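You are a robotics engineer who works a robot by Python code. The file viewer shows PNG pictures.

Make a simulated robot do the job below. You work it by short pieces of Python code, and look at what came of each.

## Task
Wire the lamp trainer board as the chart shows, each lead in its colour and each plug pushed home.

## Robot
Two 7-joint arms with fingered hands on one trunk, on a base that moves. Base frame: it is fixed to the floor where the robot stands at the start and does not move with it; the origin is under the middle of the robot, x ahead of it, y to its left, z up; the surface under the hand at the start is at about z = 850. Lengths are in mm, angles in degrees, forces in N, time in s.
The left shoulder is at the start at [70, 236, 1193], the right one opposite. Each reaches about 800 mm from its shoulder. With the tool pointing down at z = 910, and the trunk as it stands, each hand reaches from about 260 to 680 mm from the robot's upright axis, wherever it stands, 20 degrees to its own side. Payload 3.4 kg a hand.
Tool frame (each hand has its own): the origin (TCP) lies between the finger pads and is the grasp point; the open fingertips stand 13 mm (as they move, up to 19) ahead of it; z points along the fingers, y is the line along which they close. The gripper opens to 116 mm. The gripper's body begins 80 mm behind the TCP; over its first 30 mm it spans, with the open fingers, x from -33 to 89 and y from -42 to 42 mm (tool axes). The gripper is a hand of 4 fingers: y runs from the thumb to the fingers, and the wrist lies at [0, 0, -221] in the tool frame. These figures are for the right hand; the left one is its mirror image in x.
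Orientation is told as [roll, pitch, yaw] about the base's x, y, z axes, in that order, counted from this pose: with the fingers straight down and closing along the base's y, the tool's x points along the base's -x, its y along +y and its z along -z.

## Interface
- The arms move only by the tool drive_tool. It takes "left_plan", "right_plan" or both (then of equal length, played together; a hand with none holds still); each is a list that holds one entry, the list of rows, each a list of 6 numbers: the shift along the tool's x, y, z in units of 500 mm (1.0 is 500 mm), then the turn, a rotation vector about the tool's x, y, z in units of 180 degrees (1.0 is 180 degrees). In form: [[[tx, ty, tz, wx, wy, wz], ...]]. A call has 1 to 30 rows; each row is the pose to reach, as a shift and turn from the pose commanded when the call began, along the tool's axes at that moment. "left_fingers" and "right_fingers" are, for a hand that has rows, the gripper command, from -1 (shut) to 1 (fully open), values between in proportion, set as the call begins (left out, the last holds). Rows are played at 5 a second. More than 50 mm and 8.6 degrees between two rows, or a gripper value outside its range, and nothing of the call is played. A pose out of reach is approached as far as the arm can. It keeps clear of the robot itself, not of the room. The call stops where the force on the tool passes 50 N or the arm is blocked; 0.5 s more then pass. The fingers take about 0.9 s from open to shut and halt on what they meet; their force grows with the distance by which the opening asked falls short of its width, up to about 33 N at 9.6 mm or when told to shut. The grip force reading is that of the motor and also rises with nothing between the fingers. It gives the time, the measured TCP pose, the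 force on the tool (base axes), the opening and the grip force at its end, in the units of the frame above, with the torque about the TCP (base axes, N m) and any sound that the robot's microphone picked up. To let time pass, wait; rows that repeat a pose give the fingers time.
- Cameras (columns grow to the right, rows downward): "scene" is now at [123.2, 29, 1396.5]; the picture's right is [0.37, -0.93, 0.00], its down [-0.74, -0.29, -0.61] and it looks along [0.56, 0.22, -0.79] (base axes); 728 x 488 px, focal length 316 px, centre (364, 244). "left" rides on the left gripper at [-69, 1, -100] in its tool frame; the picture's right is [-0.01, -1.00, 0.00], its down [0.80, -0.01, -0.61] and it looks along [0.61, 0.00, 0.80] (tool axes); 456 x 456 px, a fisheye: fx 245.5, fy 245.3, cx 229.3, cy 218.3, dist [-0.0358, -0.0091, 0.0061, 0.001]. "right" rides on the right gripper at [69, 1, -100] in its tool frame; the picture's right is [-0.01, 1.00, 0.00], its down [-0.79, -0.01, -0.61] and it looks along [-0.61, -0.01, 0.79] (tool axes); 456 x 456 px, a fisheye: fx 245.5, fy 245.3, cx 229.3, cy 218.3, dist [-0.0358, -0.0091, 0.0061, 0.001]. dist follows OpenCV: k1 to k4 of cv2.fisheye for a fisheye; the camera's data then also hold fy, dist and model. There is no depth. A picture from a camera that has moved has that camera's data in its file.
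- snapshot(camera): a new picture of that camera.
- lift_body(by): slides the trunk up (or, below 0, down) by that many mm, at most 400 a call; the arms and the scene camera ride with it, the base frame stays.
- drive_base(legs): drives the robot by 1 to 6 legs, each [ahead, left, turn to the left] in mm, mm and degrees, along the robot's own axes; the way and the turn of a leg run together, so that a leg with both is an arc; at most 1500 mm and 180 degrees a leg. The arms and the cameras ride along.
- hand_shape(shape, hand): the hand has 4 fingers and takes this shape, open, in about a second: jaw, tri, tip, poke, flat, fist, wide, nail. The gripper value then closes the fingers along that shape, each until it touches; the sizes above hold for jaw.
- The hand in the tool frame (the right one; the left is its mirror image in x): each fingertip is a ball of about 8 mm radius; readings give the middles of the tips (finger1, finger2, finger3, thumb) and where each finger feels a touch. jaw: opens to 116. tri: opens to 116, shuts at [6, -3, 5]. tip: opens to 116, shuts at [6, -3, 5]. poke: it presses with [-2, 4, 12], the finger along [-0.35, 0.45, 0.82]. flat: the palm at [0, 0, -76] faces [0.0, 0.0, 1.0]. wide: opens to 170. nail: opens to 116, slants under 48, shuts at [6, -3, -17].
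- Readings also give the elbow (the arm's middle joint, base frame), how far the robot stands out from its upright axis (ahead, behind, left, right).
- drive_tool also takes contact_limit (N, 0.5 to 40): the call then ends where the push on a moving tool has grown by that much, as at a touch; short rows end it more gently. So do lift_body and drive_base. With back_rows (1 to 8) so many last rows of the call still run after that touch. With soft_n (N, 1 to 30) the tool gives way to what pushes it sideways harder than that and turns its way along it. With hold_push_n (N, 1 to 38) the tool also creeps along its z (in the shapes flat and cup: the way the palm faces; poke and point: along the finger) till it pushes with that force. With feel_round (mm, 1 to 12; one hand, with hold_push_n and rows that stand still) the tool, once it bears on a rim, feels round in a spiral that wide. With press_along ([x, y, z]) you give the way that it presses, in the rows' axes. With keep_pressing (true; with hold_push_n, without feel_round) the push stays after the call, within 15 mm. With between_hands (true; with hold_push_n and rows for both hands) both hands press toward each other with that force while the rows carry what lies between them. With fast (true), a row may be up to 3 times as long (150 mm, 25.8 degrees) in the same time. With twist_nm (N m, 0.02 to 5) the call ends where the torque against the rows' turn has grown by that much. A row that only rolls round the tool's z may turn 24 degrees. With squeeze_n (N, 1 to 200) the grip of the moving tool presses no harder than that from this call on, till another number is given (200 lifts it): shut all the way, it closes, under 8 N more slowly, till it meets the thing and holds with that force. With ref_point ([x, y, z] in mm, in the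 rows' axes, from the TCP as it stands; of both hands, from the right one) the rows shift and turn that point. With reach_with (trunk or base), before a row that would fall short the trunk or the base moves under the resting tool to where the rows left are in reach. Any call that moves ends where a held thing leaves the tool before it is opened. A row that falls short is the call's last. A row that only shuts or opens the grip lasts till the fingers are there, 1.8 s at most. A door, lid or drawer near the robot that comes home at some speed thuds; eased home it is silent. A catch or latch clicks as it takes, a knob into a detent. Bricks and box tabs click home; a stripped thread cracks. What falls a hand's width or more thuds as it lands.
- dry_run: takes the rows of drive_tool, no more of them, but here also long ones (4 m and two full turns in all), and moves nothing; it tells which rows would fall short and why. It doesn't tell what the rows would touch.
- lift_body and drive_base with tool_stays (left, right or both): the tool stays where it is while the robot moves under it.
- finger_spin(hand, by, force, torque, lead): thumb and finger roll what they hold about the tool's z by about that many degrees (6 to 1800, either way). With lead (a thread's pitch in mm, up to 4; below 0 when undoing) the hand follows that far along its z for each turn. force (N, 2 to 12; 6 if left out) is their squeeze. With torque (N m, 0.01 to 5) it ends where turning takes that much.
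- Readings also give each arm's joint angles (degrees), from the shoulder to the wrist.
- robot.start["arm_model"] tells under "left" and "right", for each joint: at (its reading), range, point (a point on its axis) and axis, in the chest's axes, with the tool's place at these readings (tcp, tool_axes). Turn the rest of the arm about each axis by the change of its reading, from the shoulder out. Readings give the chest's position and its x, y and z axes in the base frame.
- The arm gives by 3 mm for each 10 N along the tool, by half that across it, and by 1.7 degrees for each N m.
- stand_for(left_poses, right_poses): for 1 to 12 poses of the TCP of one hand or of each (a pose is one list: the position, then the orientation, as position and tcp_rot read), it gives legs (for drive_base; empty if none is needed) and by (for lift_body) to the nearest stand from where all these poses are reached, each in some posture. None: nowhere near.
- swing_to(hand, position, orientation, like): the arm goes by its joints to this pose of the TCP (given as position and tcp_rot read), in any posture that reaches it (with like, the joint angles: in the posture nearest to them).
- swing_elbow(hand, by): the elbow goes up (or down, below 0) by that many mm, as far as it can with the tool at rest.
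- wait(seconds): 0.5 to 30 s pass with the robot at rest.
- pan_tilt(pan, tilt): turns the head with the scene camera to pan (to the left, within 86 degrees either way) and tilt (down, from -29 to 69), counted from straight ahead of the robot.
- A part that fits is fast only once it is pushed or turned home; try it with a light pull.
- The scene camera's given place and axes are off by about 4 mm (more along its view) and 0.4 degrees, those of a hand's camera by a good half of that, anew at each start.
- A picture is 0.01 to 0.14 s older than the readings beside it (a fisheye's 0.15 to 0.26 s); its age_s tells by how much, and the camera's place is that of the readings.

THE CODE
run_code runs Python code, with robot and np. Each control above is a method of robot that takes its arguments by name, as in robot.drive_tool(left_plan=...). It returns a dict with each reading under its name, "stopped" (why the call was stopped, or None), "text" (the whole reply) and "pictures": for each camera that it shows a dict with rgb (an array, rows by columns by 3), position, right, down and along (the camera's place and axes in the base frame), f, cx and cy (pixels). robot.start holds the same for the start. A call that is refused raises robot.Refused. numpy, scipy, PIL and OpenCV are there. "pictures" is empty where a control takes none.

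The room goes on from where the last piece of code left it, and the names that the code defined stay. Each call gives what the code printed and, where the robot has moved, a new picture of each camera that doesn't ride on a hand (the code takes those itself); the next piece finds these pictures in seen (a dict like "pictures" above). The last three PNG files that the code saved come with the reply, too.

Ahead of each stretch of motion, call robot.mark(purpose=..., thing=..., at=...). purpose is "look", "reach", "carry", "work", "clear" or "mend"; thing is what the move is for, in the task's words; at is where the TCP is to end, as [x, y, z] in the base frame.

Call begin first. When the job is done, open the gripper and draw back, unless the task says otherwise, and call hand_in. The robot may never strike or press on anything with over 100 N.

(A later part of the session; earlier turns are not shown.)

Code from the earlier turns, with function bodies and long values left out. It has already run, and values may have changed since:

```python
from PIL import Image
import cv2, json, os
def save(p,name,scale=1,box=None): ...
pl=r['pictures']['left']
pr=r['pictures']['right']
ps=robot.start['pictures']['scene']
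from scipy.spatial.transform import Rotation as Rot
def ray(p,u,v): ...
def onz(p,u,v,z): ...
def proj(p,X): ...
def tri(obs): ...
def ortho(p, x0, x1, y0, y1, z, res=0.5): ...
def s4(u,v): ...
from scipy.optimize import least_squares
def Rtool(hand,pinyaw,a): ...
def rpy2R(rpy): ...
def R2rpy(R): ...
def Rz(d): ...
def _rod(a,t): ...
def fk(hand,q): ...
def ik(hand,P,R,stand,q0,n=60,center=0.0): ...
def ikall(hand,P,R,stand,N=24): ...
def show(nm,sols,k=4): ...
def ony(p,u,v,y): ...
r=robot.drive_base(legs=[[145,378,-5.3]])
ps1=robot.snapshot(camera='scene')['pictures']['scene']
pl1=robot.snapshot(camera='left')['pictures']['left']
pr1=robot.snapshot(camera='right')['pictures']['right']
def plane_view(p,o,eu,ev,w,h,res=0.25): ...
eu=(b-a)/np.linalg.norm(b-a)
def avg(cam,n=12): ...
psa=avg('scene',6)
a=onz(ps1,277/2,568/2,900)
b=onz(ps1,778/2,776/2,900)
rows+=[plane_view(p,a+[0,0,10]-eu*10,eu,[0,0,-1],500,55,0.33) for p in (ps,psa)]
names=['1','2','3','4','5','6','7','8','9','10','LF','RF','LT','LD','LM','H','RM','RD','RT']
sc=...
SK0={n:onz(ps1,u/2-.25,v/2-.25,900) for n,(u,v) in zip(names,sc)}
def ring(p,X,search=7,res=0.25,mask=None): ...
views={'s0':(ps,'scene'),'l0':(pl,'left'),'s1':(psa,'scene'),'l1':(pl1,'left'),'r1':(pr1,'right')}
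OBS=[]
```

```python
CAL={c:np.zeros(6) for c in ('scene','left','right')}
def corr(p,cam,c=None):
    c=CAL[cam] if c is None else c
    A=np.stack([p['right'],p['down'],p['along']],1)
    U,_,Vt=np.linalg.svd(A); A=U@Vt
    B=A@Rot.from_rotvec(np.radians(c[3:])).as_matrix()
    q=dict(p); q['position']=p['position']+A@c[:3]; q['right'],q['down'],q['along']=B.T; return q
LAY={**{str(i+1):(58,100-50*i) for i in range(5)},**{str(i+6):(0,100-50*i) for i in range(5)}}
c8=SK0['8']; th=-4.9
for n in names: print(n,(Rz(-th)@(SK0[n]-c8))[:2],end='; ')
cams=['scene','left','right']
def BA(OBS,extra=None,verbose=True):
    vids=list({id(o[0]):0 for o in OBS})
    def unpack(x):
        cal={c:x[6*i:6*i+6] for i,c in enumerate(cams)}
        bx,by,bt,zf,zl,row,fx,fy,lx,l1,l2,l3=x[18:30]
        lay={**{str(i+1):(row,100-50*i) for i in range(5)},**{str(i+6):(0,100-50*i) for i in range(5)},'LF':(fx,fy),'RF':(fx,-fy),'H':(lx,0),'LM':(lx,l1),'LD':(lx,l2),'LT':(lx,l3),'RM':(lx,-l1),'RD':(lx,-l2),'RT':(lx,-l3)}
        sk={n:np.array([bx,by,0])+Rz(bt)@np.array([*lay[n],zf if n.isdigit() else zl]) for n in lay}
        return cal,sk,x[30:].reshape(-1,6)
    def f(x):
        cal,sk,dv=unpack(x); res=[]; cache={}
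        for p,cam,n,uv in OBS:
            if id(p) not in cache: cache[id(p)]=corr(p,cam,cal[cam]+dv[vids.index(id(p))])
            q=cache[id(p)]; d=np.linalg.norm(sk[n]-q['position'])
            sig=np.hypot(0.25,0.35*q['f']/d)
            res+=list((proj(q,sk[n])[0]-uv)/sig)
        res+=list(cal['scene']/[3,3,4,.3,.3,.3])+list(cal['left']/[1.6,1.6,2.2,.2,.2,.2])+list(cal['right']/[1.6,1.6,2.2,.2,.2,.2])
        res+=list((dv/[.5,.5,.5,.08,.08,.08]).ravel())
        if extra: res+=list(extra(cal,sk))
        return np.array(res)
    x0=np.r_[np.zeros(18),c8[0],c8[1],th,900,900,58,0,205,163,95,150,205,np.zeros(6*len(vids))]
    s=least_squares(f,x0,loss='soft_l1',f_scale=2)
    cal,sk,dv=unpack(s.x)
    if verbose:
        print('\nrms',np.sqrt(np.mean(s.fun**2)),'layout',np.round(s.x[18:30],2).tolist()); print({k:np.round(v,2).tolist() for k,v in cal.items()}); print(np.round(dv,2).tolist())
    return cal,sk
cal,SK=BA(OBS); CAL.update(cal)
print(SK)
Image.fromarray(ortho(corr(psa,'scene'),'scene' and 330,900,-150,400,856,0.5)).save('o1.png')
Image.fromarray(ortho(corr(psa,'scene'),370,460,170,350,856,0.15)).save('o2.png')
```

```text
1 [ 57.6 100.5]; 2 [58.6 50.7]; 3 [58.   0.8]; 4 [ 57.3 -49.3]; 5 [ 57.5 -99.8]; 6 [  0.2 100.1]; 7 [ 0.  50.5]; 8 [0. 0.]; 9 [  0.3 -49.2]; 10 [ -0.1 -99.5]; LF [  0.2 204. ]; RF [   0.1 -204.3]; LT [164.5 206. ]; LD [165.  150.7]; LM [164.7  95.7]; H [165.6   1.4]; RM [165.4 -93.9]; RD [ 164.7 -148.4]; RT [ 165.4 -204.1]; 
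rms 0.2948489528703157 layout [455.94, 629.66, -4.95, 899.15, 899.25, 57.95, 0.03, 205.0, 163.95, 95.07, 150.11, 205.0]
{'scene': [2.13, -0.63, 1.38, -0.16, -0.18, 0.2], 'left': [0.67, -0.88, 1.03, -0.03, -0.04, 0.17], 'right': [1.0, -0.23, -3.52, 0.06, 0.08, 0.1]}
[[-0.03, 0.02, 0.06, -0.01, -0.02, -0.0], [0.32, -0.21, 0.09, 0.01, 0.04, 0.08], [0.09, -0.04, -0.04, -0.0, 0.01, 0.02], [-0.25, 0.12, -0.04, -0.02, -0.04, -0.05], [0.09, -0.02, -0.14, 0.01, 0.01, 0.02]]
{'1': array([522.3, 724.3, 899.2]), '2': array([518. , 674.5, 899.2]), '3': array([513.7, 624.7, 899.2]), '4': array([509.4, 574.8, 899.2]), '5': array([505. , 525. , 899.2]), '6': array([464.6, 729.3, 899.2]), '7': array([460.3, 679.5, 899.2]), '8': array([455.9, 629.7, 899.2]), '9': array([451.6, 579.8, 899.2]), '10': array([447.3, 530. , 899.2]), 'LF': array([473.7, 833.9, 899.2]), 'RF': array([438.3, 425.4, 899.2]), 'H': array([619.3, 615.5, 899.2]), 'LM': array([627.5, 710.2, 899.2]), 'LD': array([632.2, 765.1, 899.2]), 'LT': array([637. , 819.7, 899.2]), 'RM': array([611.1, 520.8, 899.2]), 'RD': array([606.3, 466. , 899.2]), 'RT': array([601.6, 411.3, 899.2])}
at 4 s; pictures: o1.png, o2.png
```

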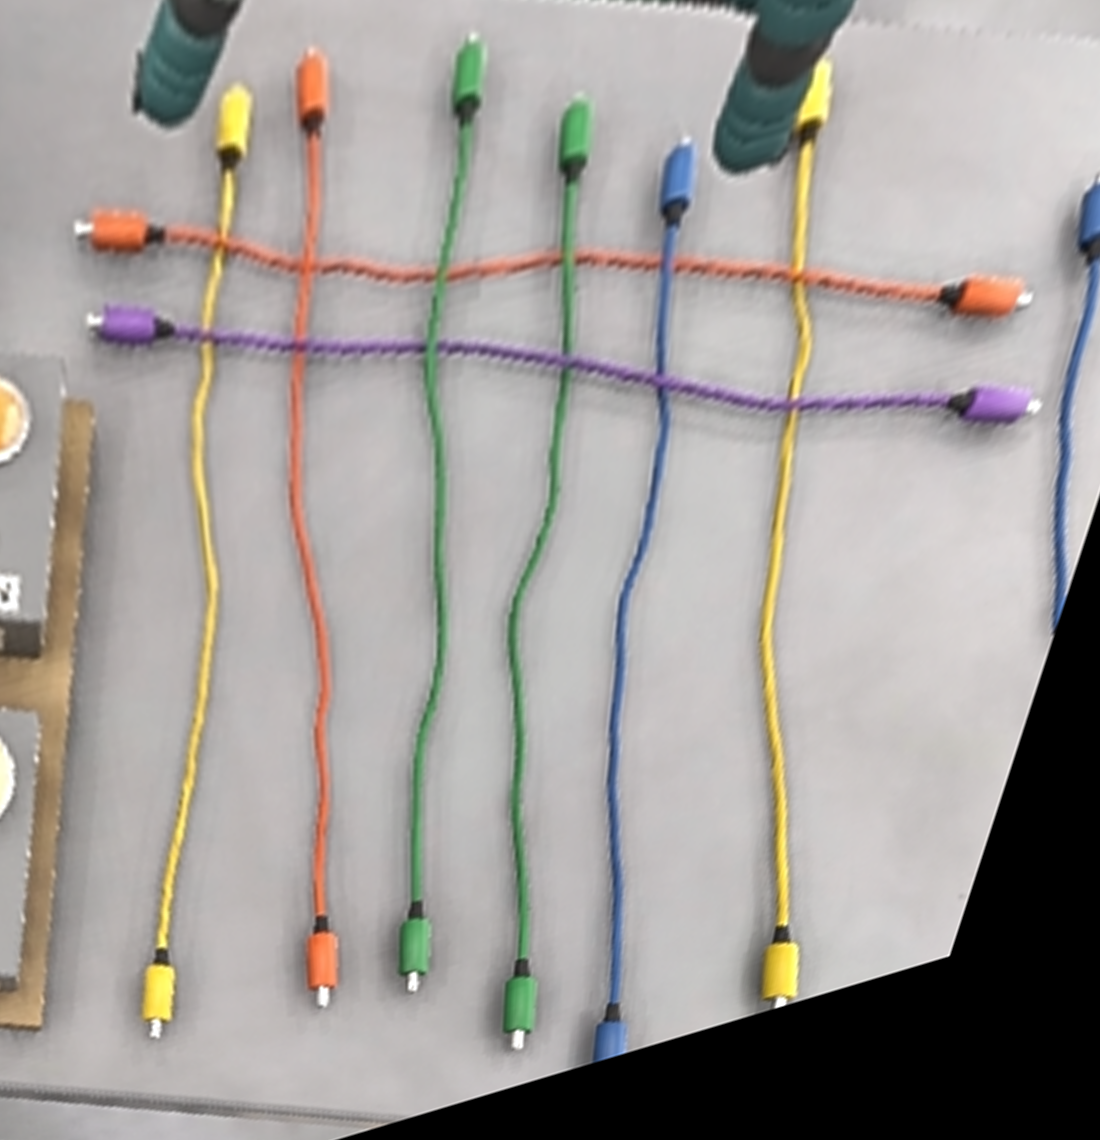

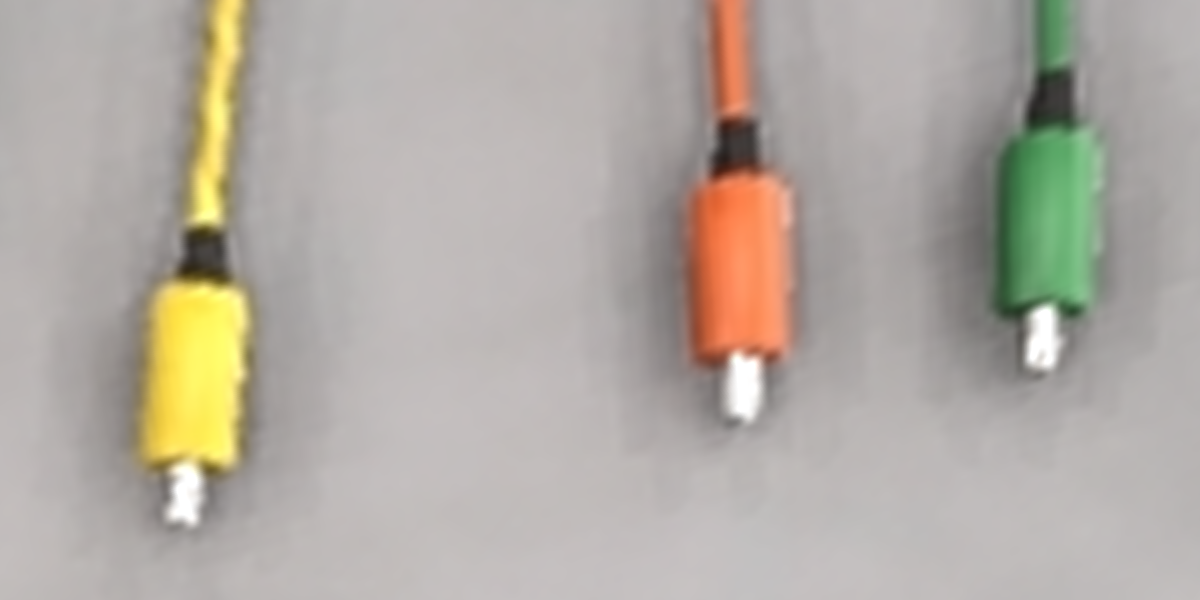

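```python
from scipy.spatial.transform import Slerp, RotationSpline
from scipy.interpolate import CubicSpline, PchipInterpolator
ST=dict(r)
def upd(r):
    global ST
    if 'left_position' in r or 'right_position' in r: ST.update({k:v for k,v in r.items() if k not in('pictures',)})
    return r
def pose(h): return np.array(ST[h+'_position'],float), rpy2R(ST[h+'_tcp_rot'])
def stand():
    c=ST['chest position']; a=ST['chest axes'][0]; hd=np.degrees(np.arctan2(a[1],a[0]))
    return (c[0]-5.5,c[1],hd,c[2])
def curve(h,wps,start=None):
    P0,R0_=start or pose(h)
    Ps=np.array([P0]+[np.array(w[0],float) for w in wps]); Rs=Rot.from_matrix([R0_]+[w[1] for w in wps])
    d=[max(np.linalg.norm(Ps[i+1]-Ps[i])/46,np.degrees((Rs[i+1]*Rs[i].inv()).magnitude())/7.9,1e-3) for i in range(len(wps))]
    t=np.r_[0,np.cumsum(d)]
    fp=PchipInterpolator(t,Ps) if len(wps)>1 else (lambda s:np.stack([np.interp(s,t,Ps[:,k]) for k in range(3)],-1))
    fr=Slerp(t,Rs)
    s=np.linspace(0,t[-1],400); P=fp(s); Rr=fr(np.clip(s,0,t[-1]))
    c=np.r_[0,np.cumsum(np.maximum(np.linalg.norm(np.diff(P,axis=0),axis=1)/48,np.degrees((Rr[1:]*Rr[:-1].inv()).magnitude())/8.2)+1e-9)]
    def at(u):
        ss=np.clip(np.interp(np.array(u)*c[-1],c,s),0,t[-1]); return fp(ss),fr(ss).as_matrix()
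    return at,c[-1]
def prof(n):
    v=np.ones(n)
    if n>=3: v[0]=.55; v[-1]=.45
    if n>=6: v[-2]=.8
    return np.cumsum(v)/v.sum(), v.sum()
def torows(h,P,R,start=None):
    P0,R0_=start or pose(h)
    return [list(map(float,np.r_[R0_.T@(p-P0)/500,Rot.from_matrix(R0_.T@r_).as_rotvec()/np.pi])) for p,r_ in zip(P,R)]
def plan(speed=1.0,nmin=1,**W):
    cs={h:curve(h,w) for h,w in W.items() if w}
    need=max(c[1] for c in cs.values())/speed; n=nmin
    while prof(n)[1]<need: n+=1
    u=prof(n)[0]
    return {h:c[0](u) for h,c in cs.items()},n
def brief(r,hs=('left','right')):
    for h in hs:
        print(h,ST[h+'_position'],ST[h+'_tcp_rot'],'F',ST[h+'_wrist_force'],'w',ST[h+'_gripper_width'],'g',ST[h+'_grasp_force'],'q',np.round(ST[h+'_joint angles']).tolist())
    std=('clock','left_','right_','trunk','robot x','stands','chest','head')
    ex=[l for l in r['text'].split('\n') if not l.startswith(std) or 'touch' in l]
    print('t',ST['clock'],'stopped',r['stopped'],'chest',ST['chest position'],ex)
def dry(speed=1.0,**W):
    pl_,n=plan(speed,**W); k=np.unique(np.linspace(0,n-1,min(n,30)).round().astype(int))
    r=robot.dry_run(**{h+'_plan':[torows(h,P[k],R[k])] for h,(P,R) in pl_.items()}); print(n,r['text']); return r
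def go(left=None,right=None,lf=None,rf=None,speed=1.0,nmin=1,quiet=False,**kw):
    pl_,n=plan(speed,nmin,left=left,right=right)
    cuts=np.array_split(np.arange(n),int(np.ceil(n/30)))
    for k in cuts:
        a={h+'_plan':[torows(h,P[k],R[k])] for h,(P,R) in pl_.items()}
        if lf is not None: a['left_fingers']=lf
        if rf is not None: a['right_fingers']=rf
        r=upd(robot.drive_tool(**a,**kw))
        if r['stopped']: break
    if not quiet: brief(r,list(pl_))
    return r
def opening(w): return float(np.clip(2*w/116-1,-1,1))
def snap(cam): return corr(robot.snapshot(camera=cam)['pictures'][cam],cam)
dry(right=[((425,320,950),Rtool('right',175,52))])
print(ik('right',(425,320,950),Rtool('right',175,52),stand(),ST['right_joint angles'],center=.15))
```

```text
8 every row is in reach
right fingertips at the last pose, as now bent (base frame): [[413.0, 387.0, 962.0], [437.0, 385.0, 932.0], [425.0, 253.0, 932.0], [402.0, 255.0, 962.0]]
(array([ 75.7,  22. , -92.2,  93. , 125.9, -99.6, -16.4]), np.float64(5.822667194401447e-08), np.float64(15.367515572408507), array([ 456.8,   38.3, 1128.2]))
at 4 s; pictures: scene
```

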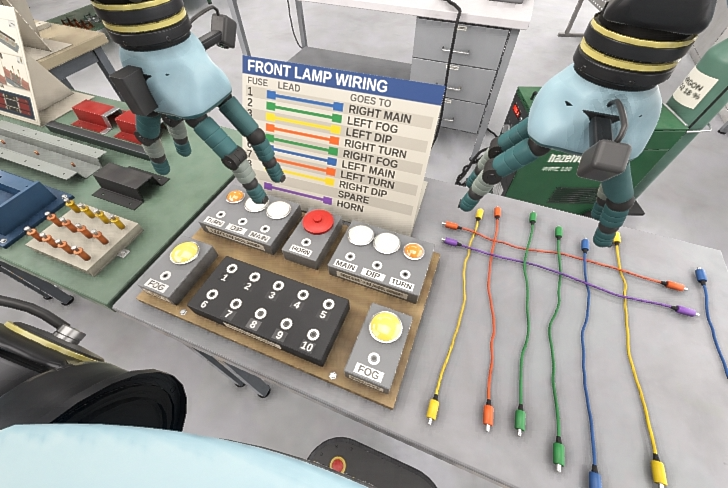

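```python
robot.mark(purpose="reach", thing="yellow lead, near plug", at=[425,320,950])
upd(robot.hand_shape(shape='tip',hand='right'))
r=go(right=[((425,320,950),Rtool('right',175,52))],rf=opening(36))
print(r['text'])
pr2=snap('right'); save(pr2,'r.png',2)
p=snap('scene'); save(p,'s.png',4,(380,180,640,440))
pl2=snap('left'); save(pl2,'l.png',2)
```

```text
right [423.4, 321.2, 950.3] [0.0, 51.9, -5.3] F [0.3, -0.2, -0.2] w 36.8 g 0.0 q [78.0, 23.0, -93.0, 95.0, 128.0, -98.0, -16.0]
t 8.0 stopped None chest [161.5, 377.2, 1188.8] ["right joints allow a turn about the tool's z of: [210.0, -160.0]"]
clock: 8.0
left_position: [515.5, 636.4, 1161.4]
left_tcp_rot: [-0.1, 0.2, -4.7]
left_wrist_force: [-1.0, -0.7, 0.2]
left_ft_torque: [-0.02, -0.04, 0.01]
left_gripper_width: 116.0
left_grasp_force: 0.0
left_shape: tip
left_fingertips: [[-18.5, 66.2, 4.6], [18.8, 66.5, 5.2], [19.0, -65.4, 5.4], [-19.6, -65.8, 5.3]]
left_joint angles: [3.4, 120.1, 25.5, 122.1, -49.2, 95.3, -49.8]
left_elbow: [283.1, 837.1, 1337.4]
right_position: [423.4, 321.2, 950.3]
right_tcp_rot: [0.0, 51.9, -5.3]
right_wrist_force: [0.3, -0.2, -0.2]
right_ft_torque: [0.0, 0.02, -0.04]
right_gripper_width: 36.8
right_grasp_force: 0.0
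right_shape: tip
right_fingertips: [[18.9, 26.0, 4.8], [-19.6, 25.9, 3.9], [-19.4, -25.4, 3.7], [18.6, -25.4, 3.8]]
right_joint angles: [77.7, 22.7, -93.2, 94.9, 127.7, -98.3, -15.7]
right_elbow: [457.2, 35.5, 1129.9]
right joints allow a turn about the tool's z of: [210.0, -160.0]
trunk travel left (down, up): [-700.0, 240.0]
robot x, y, heading: [156.6, 376.5, -4.5]
stands out: [498.0, 263.0, 545.0, 374.0]
chest position: [161.5, 377.2, 1188.8]
chest axes: [[0.9964, -0.0845, -0.0022], [0.0845, 0.9964, -0.0009], [0.0023, 0.0008, 1.0]]
head pan, tilt: [21.6, 52.5]
at 8 s; pictures: scene, r.png, s.png, l.png
```

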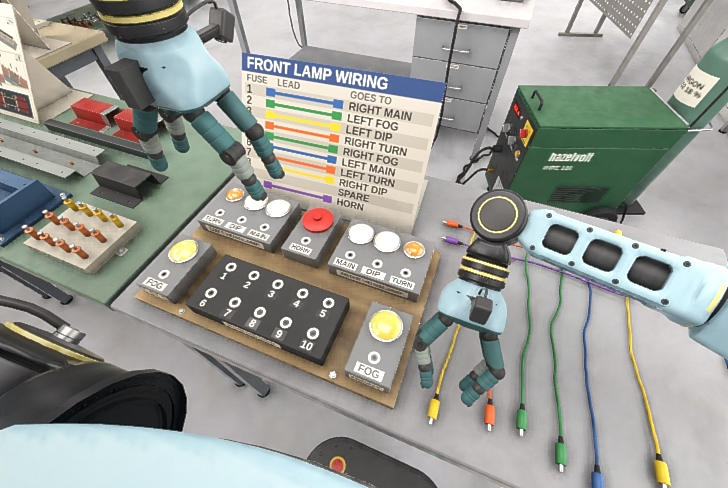

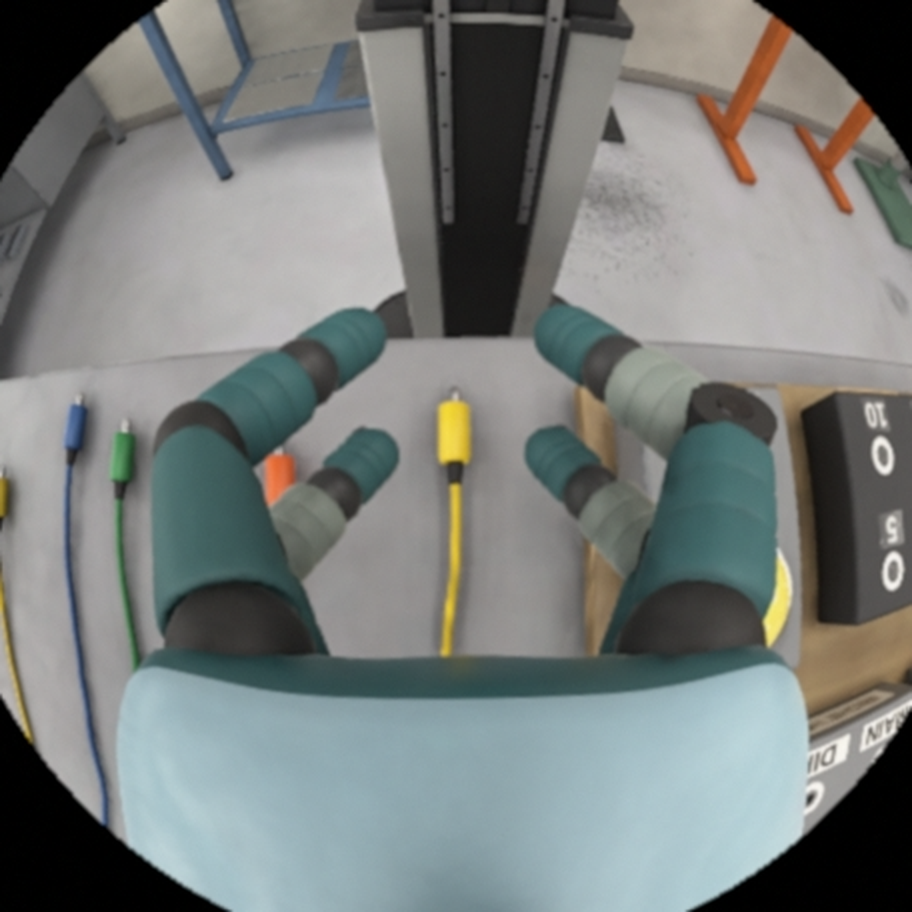

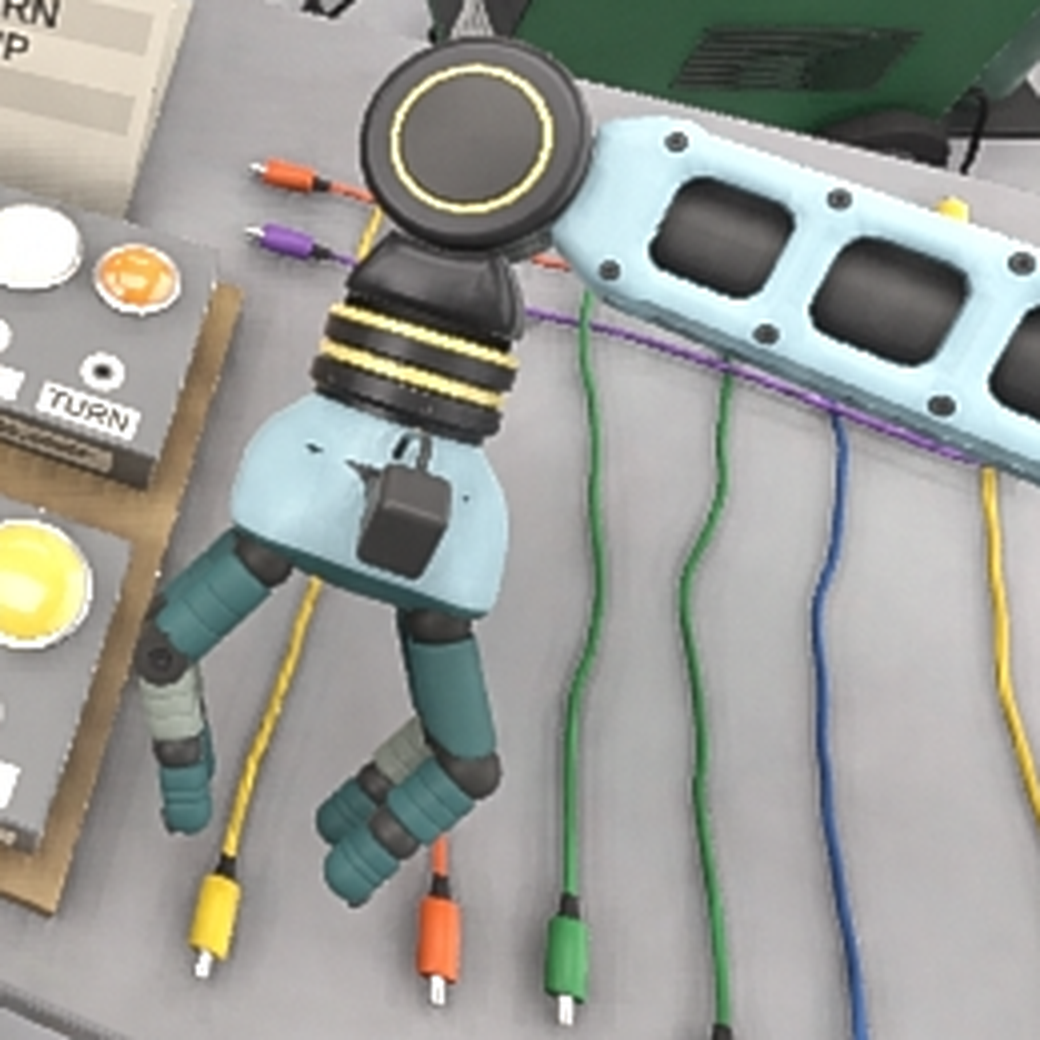

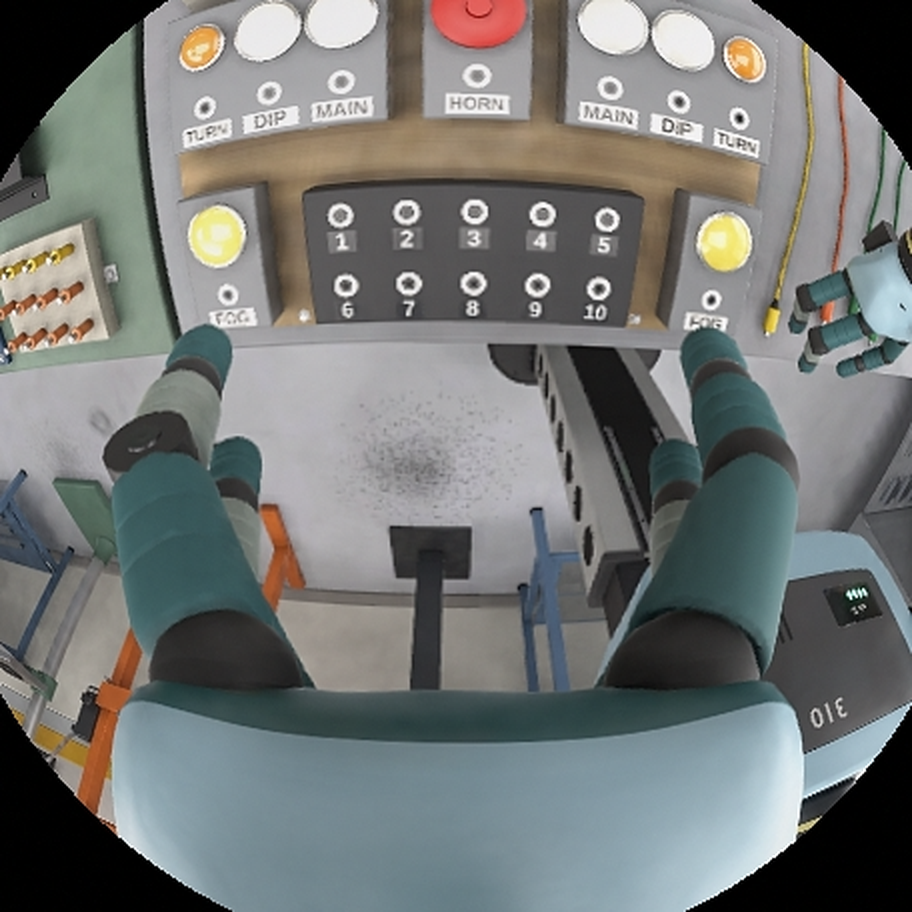

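```python
sc2=snap('scene')
PL,RL=pose('left'); PR,RR=pose('right')
def ontool(p,u,v,P,R,axis,val):
    d=R.T@ray(p,u,v); o=R.T@(p['position']-P); return o+d*(val-o[axis])/d[axis]
# side view of the left hand: picture laid on the tool's y=0 plane
def toolview(p,P,R,y,res=0.35):
    im=plane_view(p,P+R@np.array([130,y,-260.]),-R[:,0],R[:,2],260,290,res).copy()
    for x in range(-120,130,20):
        u=int((130-x)/res); cv2.line(im,(u,0),(u,im.shape[0]),(255,0,0) if x==0 else (0,0,255),1); cv2.putText(im,str(x),(u-12,14),0,.4,(255,0,0),1)
    for z in range(-240,30,20):
        v=int((z+260)/res); cv2.line(im,(0,v),(im.shape[1],v),(0,0,255),1); cv2.putText(im,str(z),(2,v-2),0,.4,(255,0,0),1)
    return im
Image.fromarray(np.hstack([toolview(sc2,PL,RL,-15),toolview(pl2,PR,RR,0)])).save('a.png')
im=plane_view(sc2,PR+RR@np.array([19,100,-280.]),-RR[:,1],RR[:,2],200,310,0.3).copy()
for y in range(-80,100,20):
    u=int((100-y)/.3); cv2.line(im,(u,0),(u,im.shape[0]),(0,0,255),1); cv2.putText(im,str(y),(u-12,14),0,.4,(255,0,0),1)
for z in range(-260,30,20):
    v=int((z+280)/.3); cv2.line(im,(0,v),(im.shape[1],v),(0,0,255),1); cv2.putText(im,str(z),(2,v-2),0,.4,(255,0,0),1)
Image.fromarray(im).save('b.png')
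save(sc2,'c.png',6,(80,0,300,220))
```

```text
at 8 s; pictures: a.png, b.png, c.png
```

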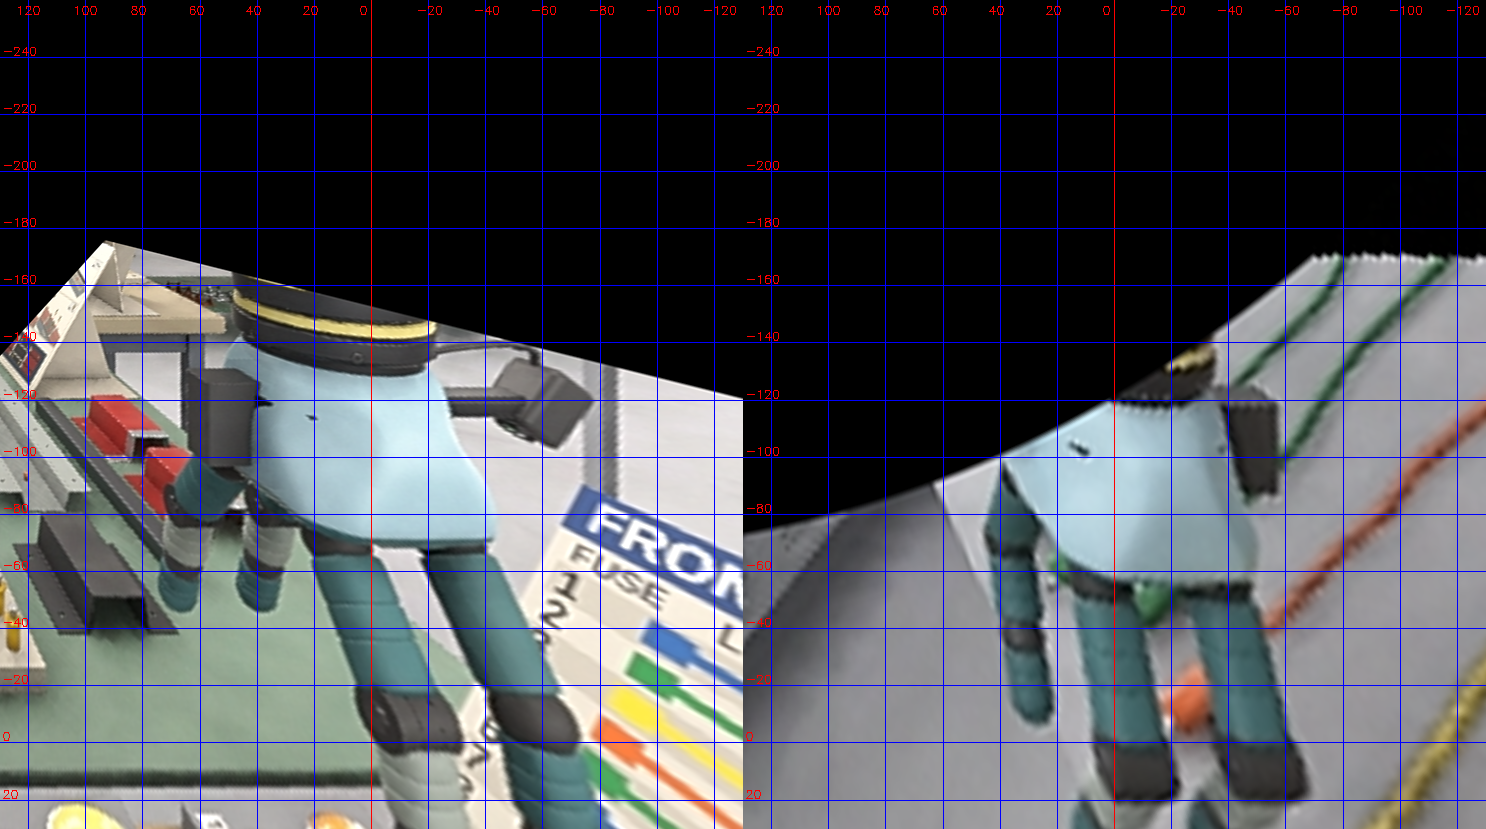

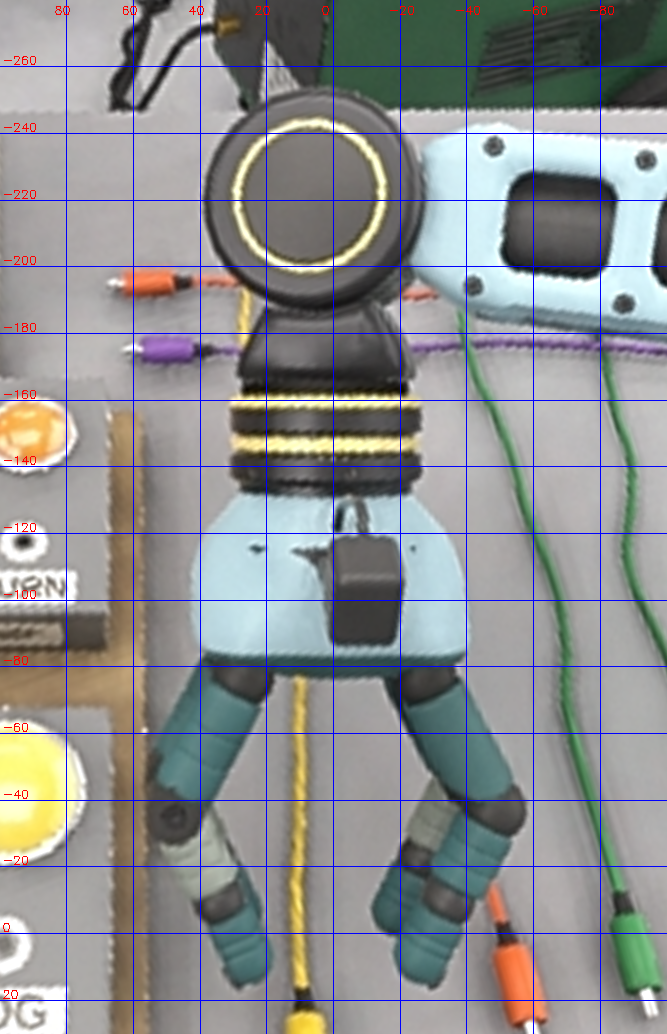

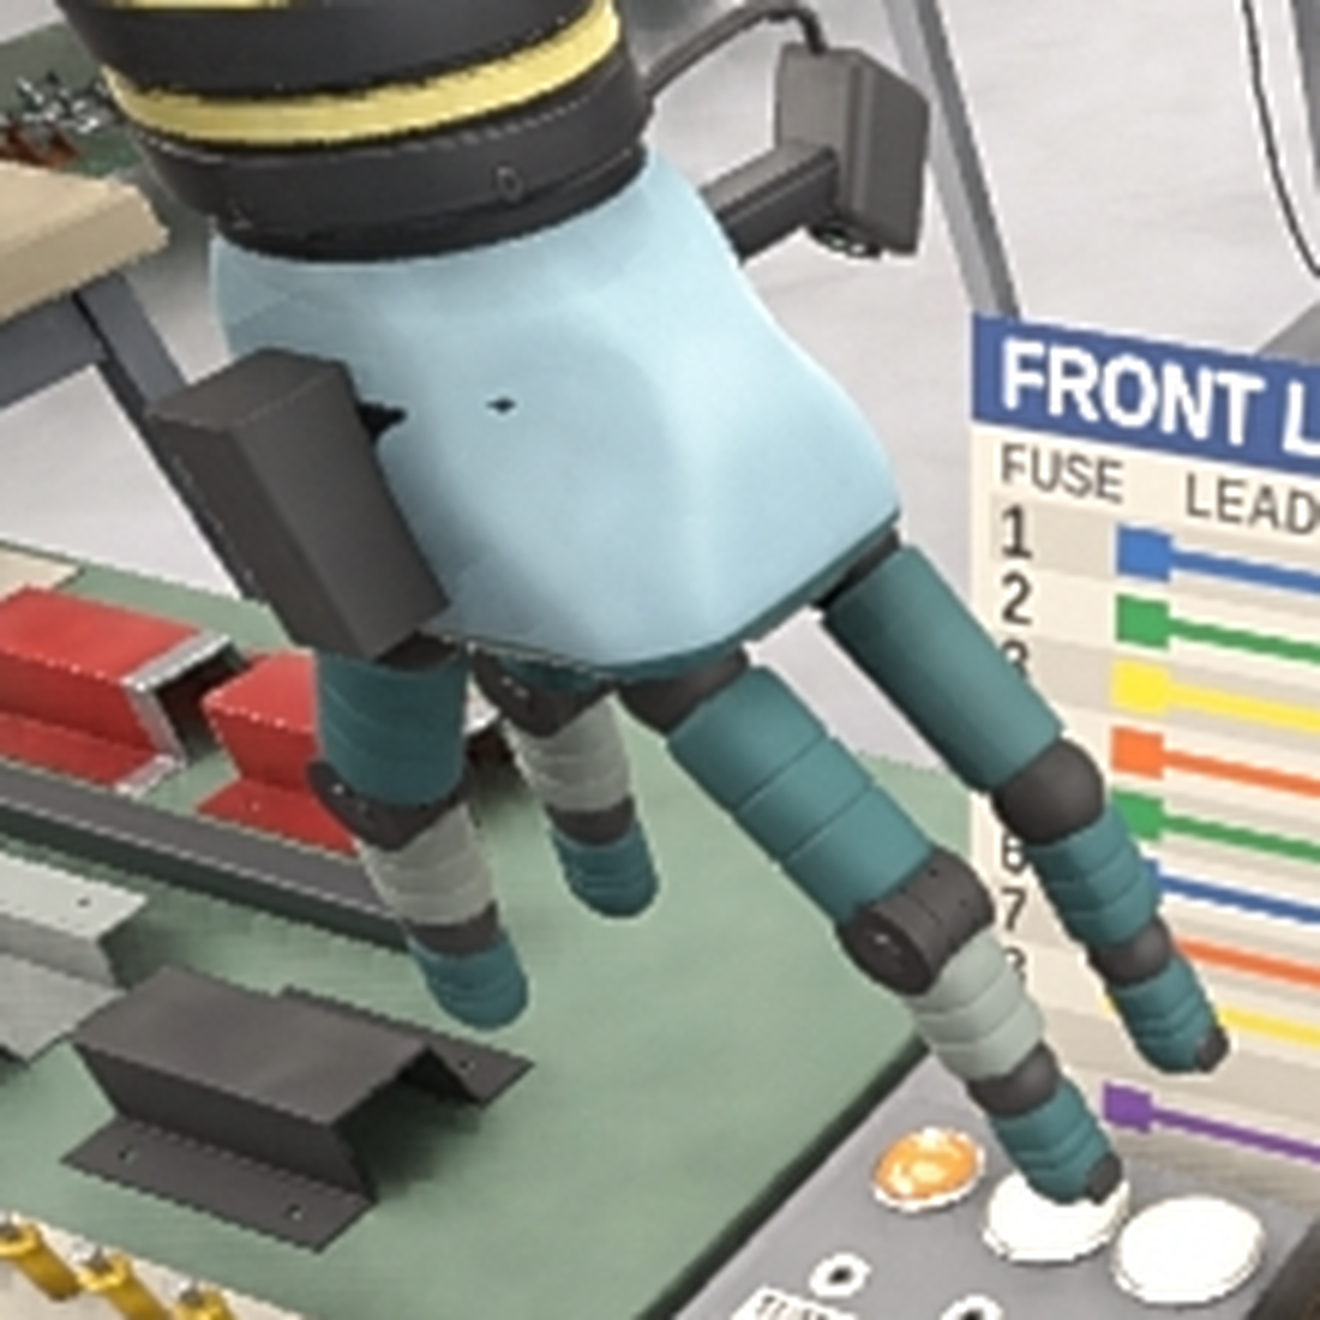

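```python
def grid(p,x0,x1,y0,y1,z,res,step=10):
    im=ortho(p,x0,x1,y0,y1,z,res).copy()
    for x in np.arange(np.ceil(x0/step)*step,x1,step):
        v=int(round((x1-x)/res)); cv2.line(im,(0,v),(12,v),(255,0,0),1); cv2.putText(im,str(int(x)),(14,v+4),0,.4,(255,0,0),1)
    for y in np.arange(np.ceil(y0/step)*step,y1,step):
        u=int(round((y1-y)/res)); cv2.line(im,(u,0),(u,12),(255,0,0),1); cv2.putText(im,str(int(y)),(u-12,24),0,.4,(255,0,0),1)
    return im
pra=corr(avg('right',4),'right')
Image.fromarray(np.hstack([grid(pra,370,470,300,345,856.5,.125),grid(corr(psa,'scene'),370,470,300,400,856.5,.125)])).save('a.png')
st=stand(); print(st)
show('near',ikall('right',(404,321,875),Rtool('right',175,73),st))
show('far',ikall('left',(828,284,875),Rtool('left',-5,73),st))
for s_ in [(157,320,-5,1190),(200,377,-5,1190),(157,377,-20,1190),(157,377,-5,1110),(157,377,-5,1270)]:
    show('far'+str(s_),ikall('left',(828,284,875),Rtool('left',-5,73),s_))
```

```text
(156.0, 377.2, np.float64(-4.84738721665099), 1188.8)
near 2
    [  75.    9. -118.   70.  -32.  100.  141.] m 15 elbow [ 468.   94. 1107.]
    [  60.   14.  -94.   70.  129. -109.  -28.] m 6 elbow [ 440.   79. 1052.]
far 4
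    [  71.   -4. -115.   55.    0.  -59. -155.] m 17 elbow [ 496.  538. 1091.]
    [ 34. -12. -44.  55. 127.  44. -15.] m 11 elbow [405. 518. 981.]
    [ 30. -15. -35.  55. -59. -40. 162.] m 8 elbow [392. 504. 978.]
    [  81.  -11. -135.   55. -164.   58.   37.] m 0 elbow [ 499.  511. 1128.]
far(157, 320, -5, 1190) 4
    [  75.    7. -118.   69.   -2.  -62. -151.] m 21 elbow [ 512.  535. 1107.]
    [ 27.  -3. -40.  69. 133.  42. -23.] m 20 elbow [390. 505. 958.]
    [ 21. -11. -26.  69. -54. -35. 147.] m 12 elbow [363. 471. 952.]
    [  89.   -5. -145.   69. -164.   60.   48.] m 0 elbow [ 516.  482. 1164.]
far(200, 377, -5, 1190) 4
    [  73.   -1. -117.   69.    1.  -69. -153.] m 19 elbow [ 547.  553. 1099.]
    [ 26.  -7. -48.  69. 129.  50. -17.] m 16 elbow [425. 538. 959.]
    [ 21. -13. -38.  69. -58. -44. 157.] m 10 elbow [401. 517. 953.]
    [  85.  -10. -136.   69. -164.   67.   41.] m 0 elbow [ 550.  518. 1145.]
far(157, 377, -20, 1190) 4
    [  75.   19. -117.   79.    0.  -73. -150.] m 22 elbow [ 568.  551. 1110.]
    [ 17.  -3. -24.  79. 125.  45. -27.] m 20 elbow [398. 514. 938.]
    [ 15.  -8. -18.  79. -58. -41. 149.] m 15 elbow [382. 497. 938.]
    [  89.    9. -140.   79. -164.   71.   47.] m 0 elbow [ 570.  503. 1165.]
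far(157, 377, -5, 1110) 4
    [  88.   -1. -121.   70.   15.  -64. -155.] m 17 elbow [ 519.  552. 1085.]
    [ 33. -11. -40.  70. 138.  51. -32.] m 12 elbow [408. 521. 902.]
    [ 32. -12. -38.  70. -43. -50. 146.] m 11 elbow [403. 516. 900.]
    [  93.   -5. -129.   70. -159.   62.   31.] m 5 elbow [ 516.  537. 1106.]
far(157, 377, -5, 1270) 3
    [  52.  -20. -106.   16.  -21.  -43. -148.] m 3 elbow [ 432.  471. 1113.]
    [  45.  -20.  -61.   16.  -64.  -38. -155.] m 3 elbow [ 425.  471. 1106.]
    [ 44. -21. -53.  16. 108.  37.  24.] m 2 elbow [ 423.  470. 1105.]
at 8 s; pictures: a.png
```

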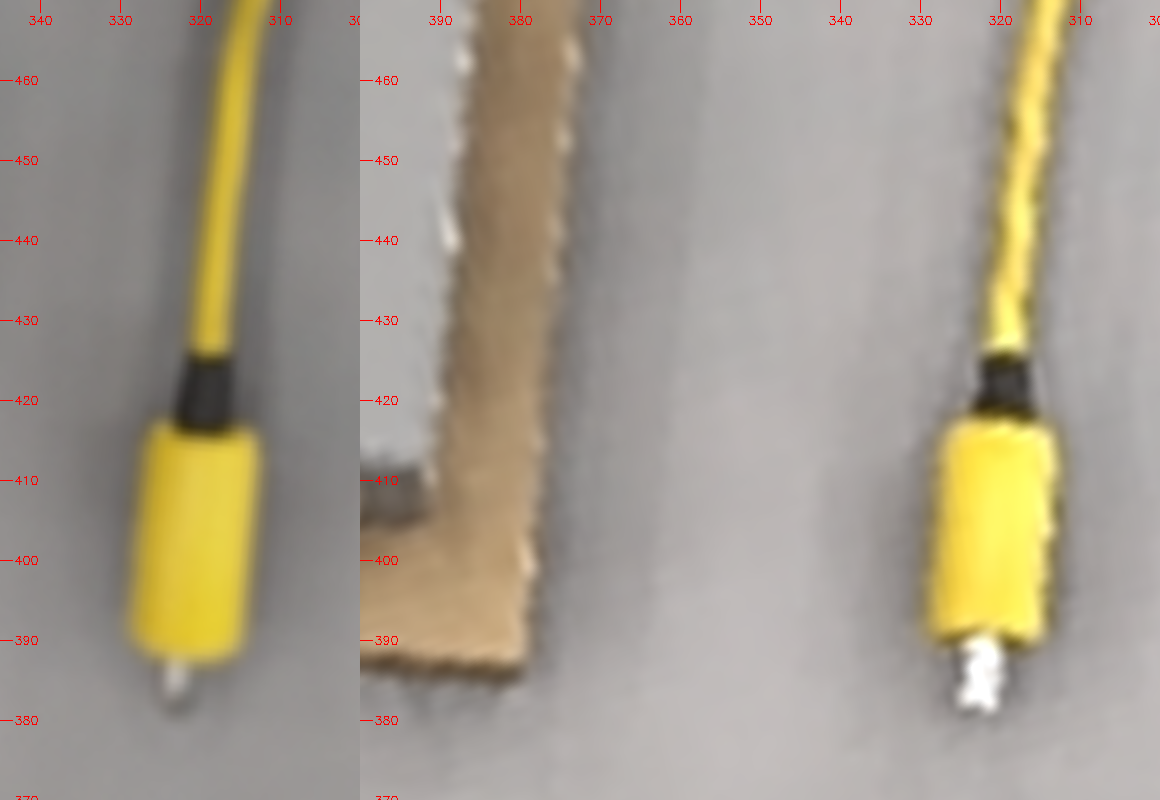

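```python
from scipy.optimize import minimize
HUE={'yellow':(52,14),'orange':(17,14),'green':(135,22),'blue':(216,18),'purple':(278,22)}
def soft(rgb,col):
    hsv=cv2.cvtColor(rgb.astype(np.float32)/255,cv2.COLOR_RGB2HSV)
    dh=np.abs((hsv[...,0]-HUE[col][0]+180)%360-180)
    return hsv[...,1]*np.clip((HUE[col][1]+8-dh)/8,0,1), hsv
def circ(c,d,r_,n=20):
    a=np.cross(d,[0.3,0.2,1]) if abs(d[2])<0.8 else np.cross(d,[1,0,0]); a/=np.linalg.norm(a); b=np.cross(d,a)
    t=np.linspace(0,2*np.pi,n,endpoint=False); return c+r_*(np.outer(np.cos(t),a)+np.outer(np.sin(t),b))
def plug_hulls(p,B,d):
    # B: middle of the body's back face, d: toward the pin
    parts={'body':np.vstack([circ(B,d,7),circ(B+26*d,d,7)]),'pin':np.vstack([circ(B+26*d,d,2.3),circ(B+36*d,d,2.0)]),'rel':np.vstack([circ(B,d,3.8),circ(B-9*d,d,2.8)])}
    return {k:cv2.convexHull(proj(p,v).astype(np.float32))[:,0] for k,v in parts.items()}
def cover(h,X,Y,s):
    e=np.roll(h,-1,0)-h; L=np.linalg.norm(e,axis=1); k=L>1e-6; n=np.stack([e[k,1],-e[k,0]],1)/L[k,None]; a=h[k]
    if ((h.mean(0)-a[0])@n[0])>0: n=-n
    dd=np.max((X[...,None]-a[:,0])*n[:,0]+(Y[...,None]-a[:,1])*n[:,1],-1)
    return 1/(1+np.exp(np.clip(dd/s,-30,30)))
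def fit_table(p,col,B0,hd0,z=856.5,s=0.45):
    m,hsv=soft(p['rgb'],col)
    def mk(x): return np.array([x[0],x[1],z]),np.array([np.cos(np.radians(x[2])),np.sin(np.radians(x[2])),0])
    x=np.array([B0[0],B0[1],hd0],float)
    for s_,pad in((2.0,9),(s,5)):
        h=plug_hulls(p,*mk(x))['body']; u0,v0=np.maximum(np.floor(h.min(0)).astype(int)-pad,0); u1,v1=np.ceil(h.max(0)).astype(int)+pad
        M=m[v0:v1,u0:u1]; Y,X=np.mgrid[v0:v0+M.shape[0],u0:u0+M.shape[1]]; M=np.clip(M/np.percentile(M[M>0.5*M.max()],40),0,1)
        if s_>1: M=cv2.GaussianBlur(M,(0,0),2.5)
        def f(x):
            B,d=mk(x); H=plug_hulls(p,B,d); c=cover(H['body'],X,Y,s_)
            c=c*(1-cover(H['rel' if (p['position']-B-13*d)@d<0 else 'pin'],X,Y,s_))
            return (c-M).ravel()
        o=least_squares(f,x,diff_step=None,x_scale=[1,1,4],jac=lambda x:np.stack([(f(x+e)-f(x-e))/(2*e.sum()) for e in np.diag([.1,.1,.4])],1)); x=o.x
    return x,float(np.sqrt(np.mean(o.fun**2)))
def overlay(p,items,scale=6,pad=25,pts=()):
    Hs=[plug_hulls(p,B,d) for B,d in items]; al=np.vstack([h for H in Hs for h in H.values()]+[proj(p,q) for q in pts])
    c=(al.min(0)+al.max(0))/2; w=int(max((al.max(0)-al.min(0)).max()/2+pad,20)); u0,v0=int(c[0])-w,int(c[1])-w
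    im=np.array(Image.fromarray(p['rgb']).crop((u0,v0,u0+2*w,v0+2*w)).resize((700,700),Image.BICUBIC)); k=350/w
    T=lambda h:((h-[u0,v0]+.5)*k-.5).round().astype(np.int32)
    for H in Hs:
        for h in H.values(): cv2.polylines(im,[T(h)],True,(255,0,255),1,cv2.LINE_AA)
    for q in pts:
        uv=T(proj(p,q))
        if len(uv)>2: cv2.polylines(im,[uv],True,(0,255,255),1,cv2.LINE_AA)
        else: cv2.drawMarker(im,tuple(map(int,uv[0])),(0,255,255),cv2.MARKER_CROSS,10,1)
    return im
def hv(hd): return np.array([np.cos(np.radians(hd)),np.sin(np.radians(hd)),0])
cs1=corr(psa,'scene'); cr1=corr(pr1,'right'); cl1=corr(pl1,'left'); cs0=corr(ps,'scene'); cr0=corr(pr,'right'); cl0=corr(pl,'left')
PLUG={'Y1n':('yellow',(416.5,320),176),'O1n':('orange',(433,239),180),'G1n':('green',(440,192.5),178),'G2n':('green',(412,139),178),'B1n':('blue',(389,94),177),'Y2n':('yellow',(429,9),178),'B2n':('blue',(374,-113),178),
 'Y1f':('yellow',(824,283),-3),'O1f':('orange',(842,244),0),'G1f':('green',(848,166),-6),'G2f':('green',(818,113),-5),'B1f':('blue',(798,62),-7),'Y2f':('yellow',(838,-6),-5),'B2f':('blue',(785,-150),-5),
 'O2l':('orange',(785,327),90),'O2r':('orange',(752,-80),-90),'Pl':('purple',(737,322),88),'Pr':('purple',(698,-84),-90)}
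for n,(c,B,hd) in PLUG.items():
    out=[]
    for vn,p in (('s0',cs0),('s1',cs1),('r0',cr0),('r1',cr1),('l0',cl0),('r2',pra)):
        try:
            x,e=fit_table(p,c,B,hd)
            if e<0.13 and np.hypot(*(x[:2]-B))<9: out.append(f"{vn} {x[0]:.1f},{x[1]:.1f},{x[2]:.0f} e{e:.2f}")
        except Exception as ex: pass
    print(n,' | '.join(out))
x,e=fit_table(pra,'yellow',(416.5,320),176); x2,e=fit_table(cs1,'orange',(842,244),0)
Image.fromarray(np.hstack([overlay(pra,[(np.r_[x[:2],856.5],hv(x[2]))],pad=10),overlay(cs1,[(np.r_[x2[:2],856.5],hv(x2[2]))],pad=10)])).save('a.png')
```

```text
Y1n 
O1n 
G1n s1 439.7,192.8,177 e0.09 | r0 439.8,189.9,176 e0.07 | r1 440.6,191.8,176 e0.12 | l0 439.9,192.8,176 e0.11
G2n s0 411.6,139.3,176 e0.13 | s1 410.9,140.1,177 e0.09 | r0 411.0,137.7,176 e0.08 | r1 412.2,139.5,177 e0.11 | l0 411.2,140.1,176 e0.11 | r2 411.2,137.9,176 e0.08
B1n s0 389.3,94.1,175 e0.11 | s1 388.6,94.6,174 e0.09 | r0 389.0,92.7,176 e0.09 | r1 389.9,94.4,175 e0.12 | r2 389.0,92.4,175 e0.08
Y2n s1 427.5,10.3,177 e0.11 | r2 428.8,8.8,180 e0.10
B2n s0 373.2,-112.1,175 e0.12 | r0 373.5,-113.4,175 e0.08 | r2 374.0,-113.0,178 e0.12
Y1f 
O1f 
G1f l0 848.0,166.0,-6 e0.11
G2f s0 814.9,116.3,-12 e0.12 | r0 815.8,115.1,-14 e0.12
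B1f s0 793.0,61.2,-1 e0.10 | r0 794.7,65.1,-19 e0.10
Y2f 
B2f l0 785.0,-150.0,-5 e0.09
O2l s1 783.5,327.4,90 e0.13
O2r l0 752.0,-80.0,-90 e0.09
Pl s1 736.2,322.7,88 e0.11 | r1 735.3,321.1,84 e0.13
Pr r0 698.4,-83.5,-91 e0.13 | r1 700.9,-82.7,-103 e0.10
at 8 s; pictures: a.png
```

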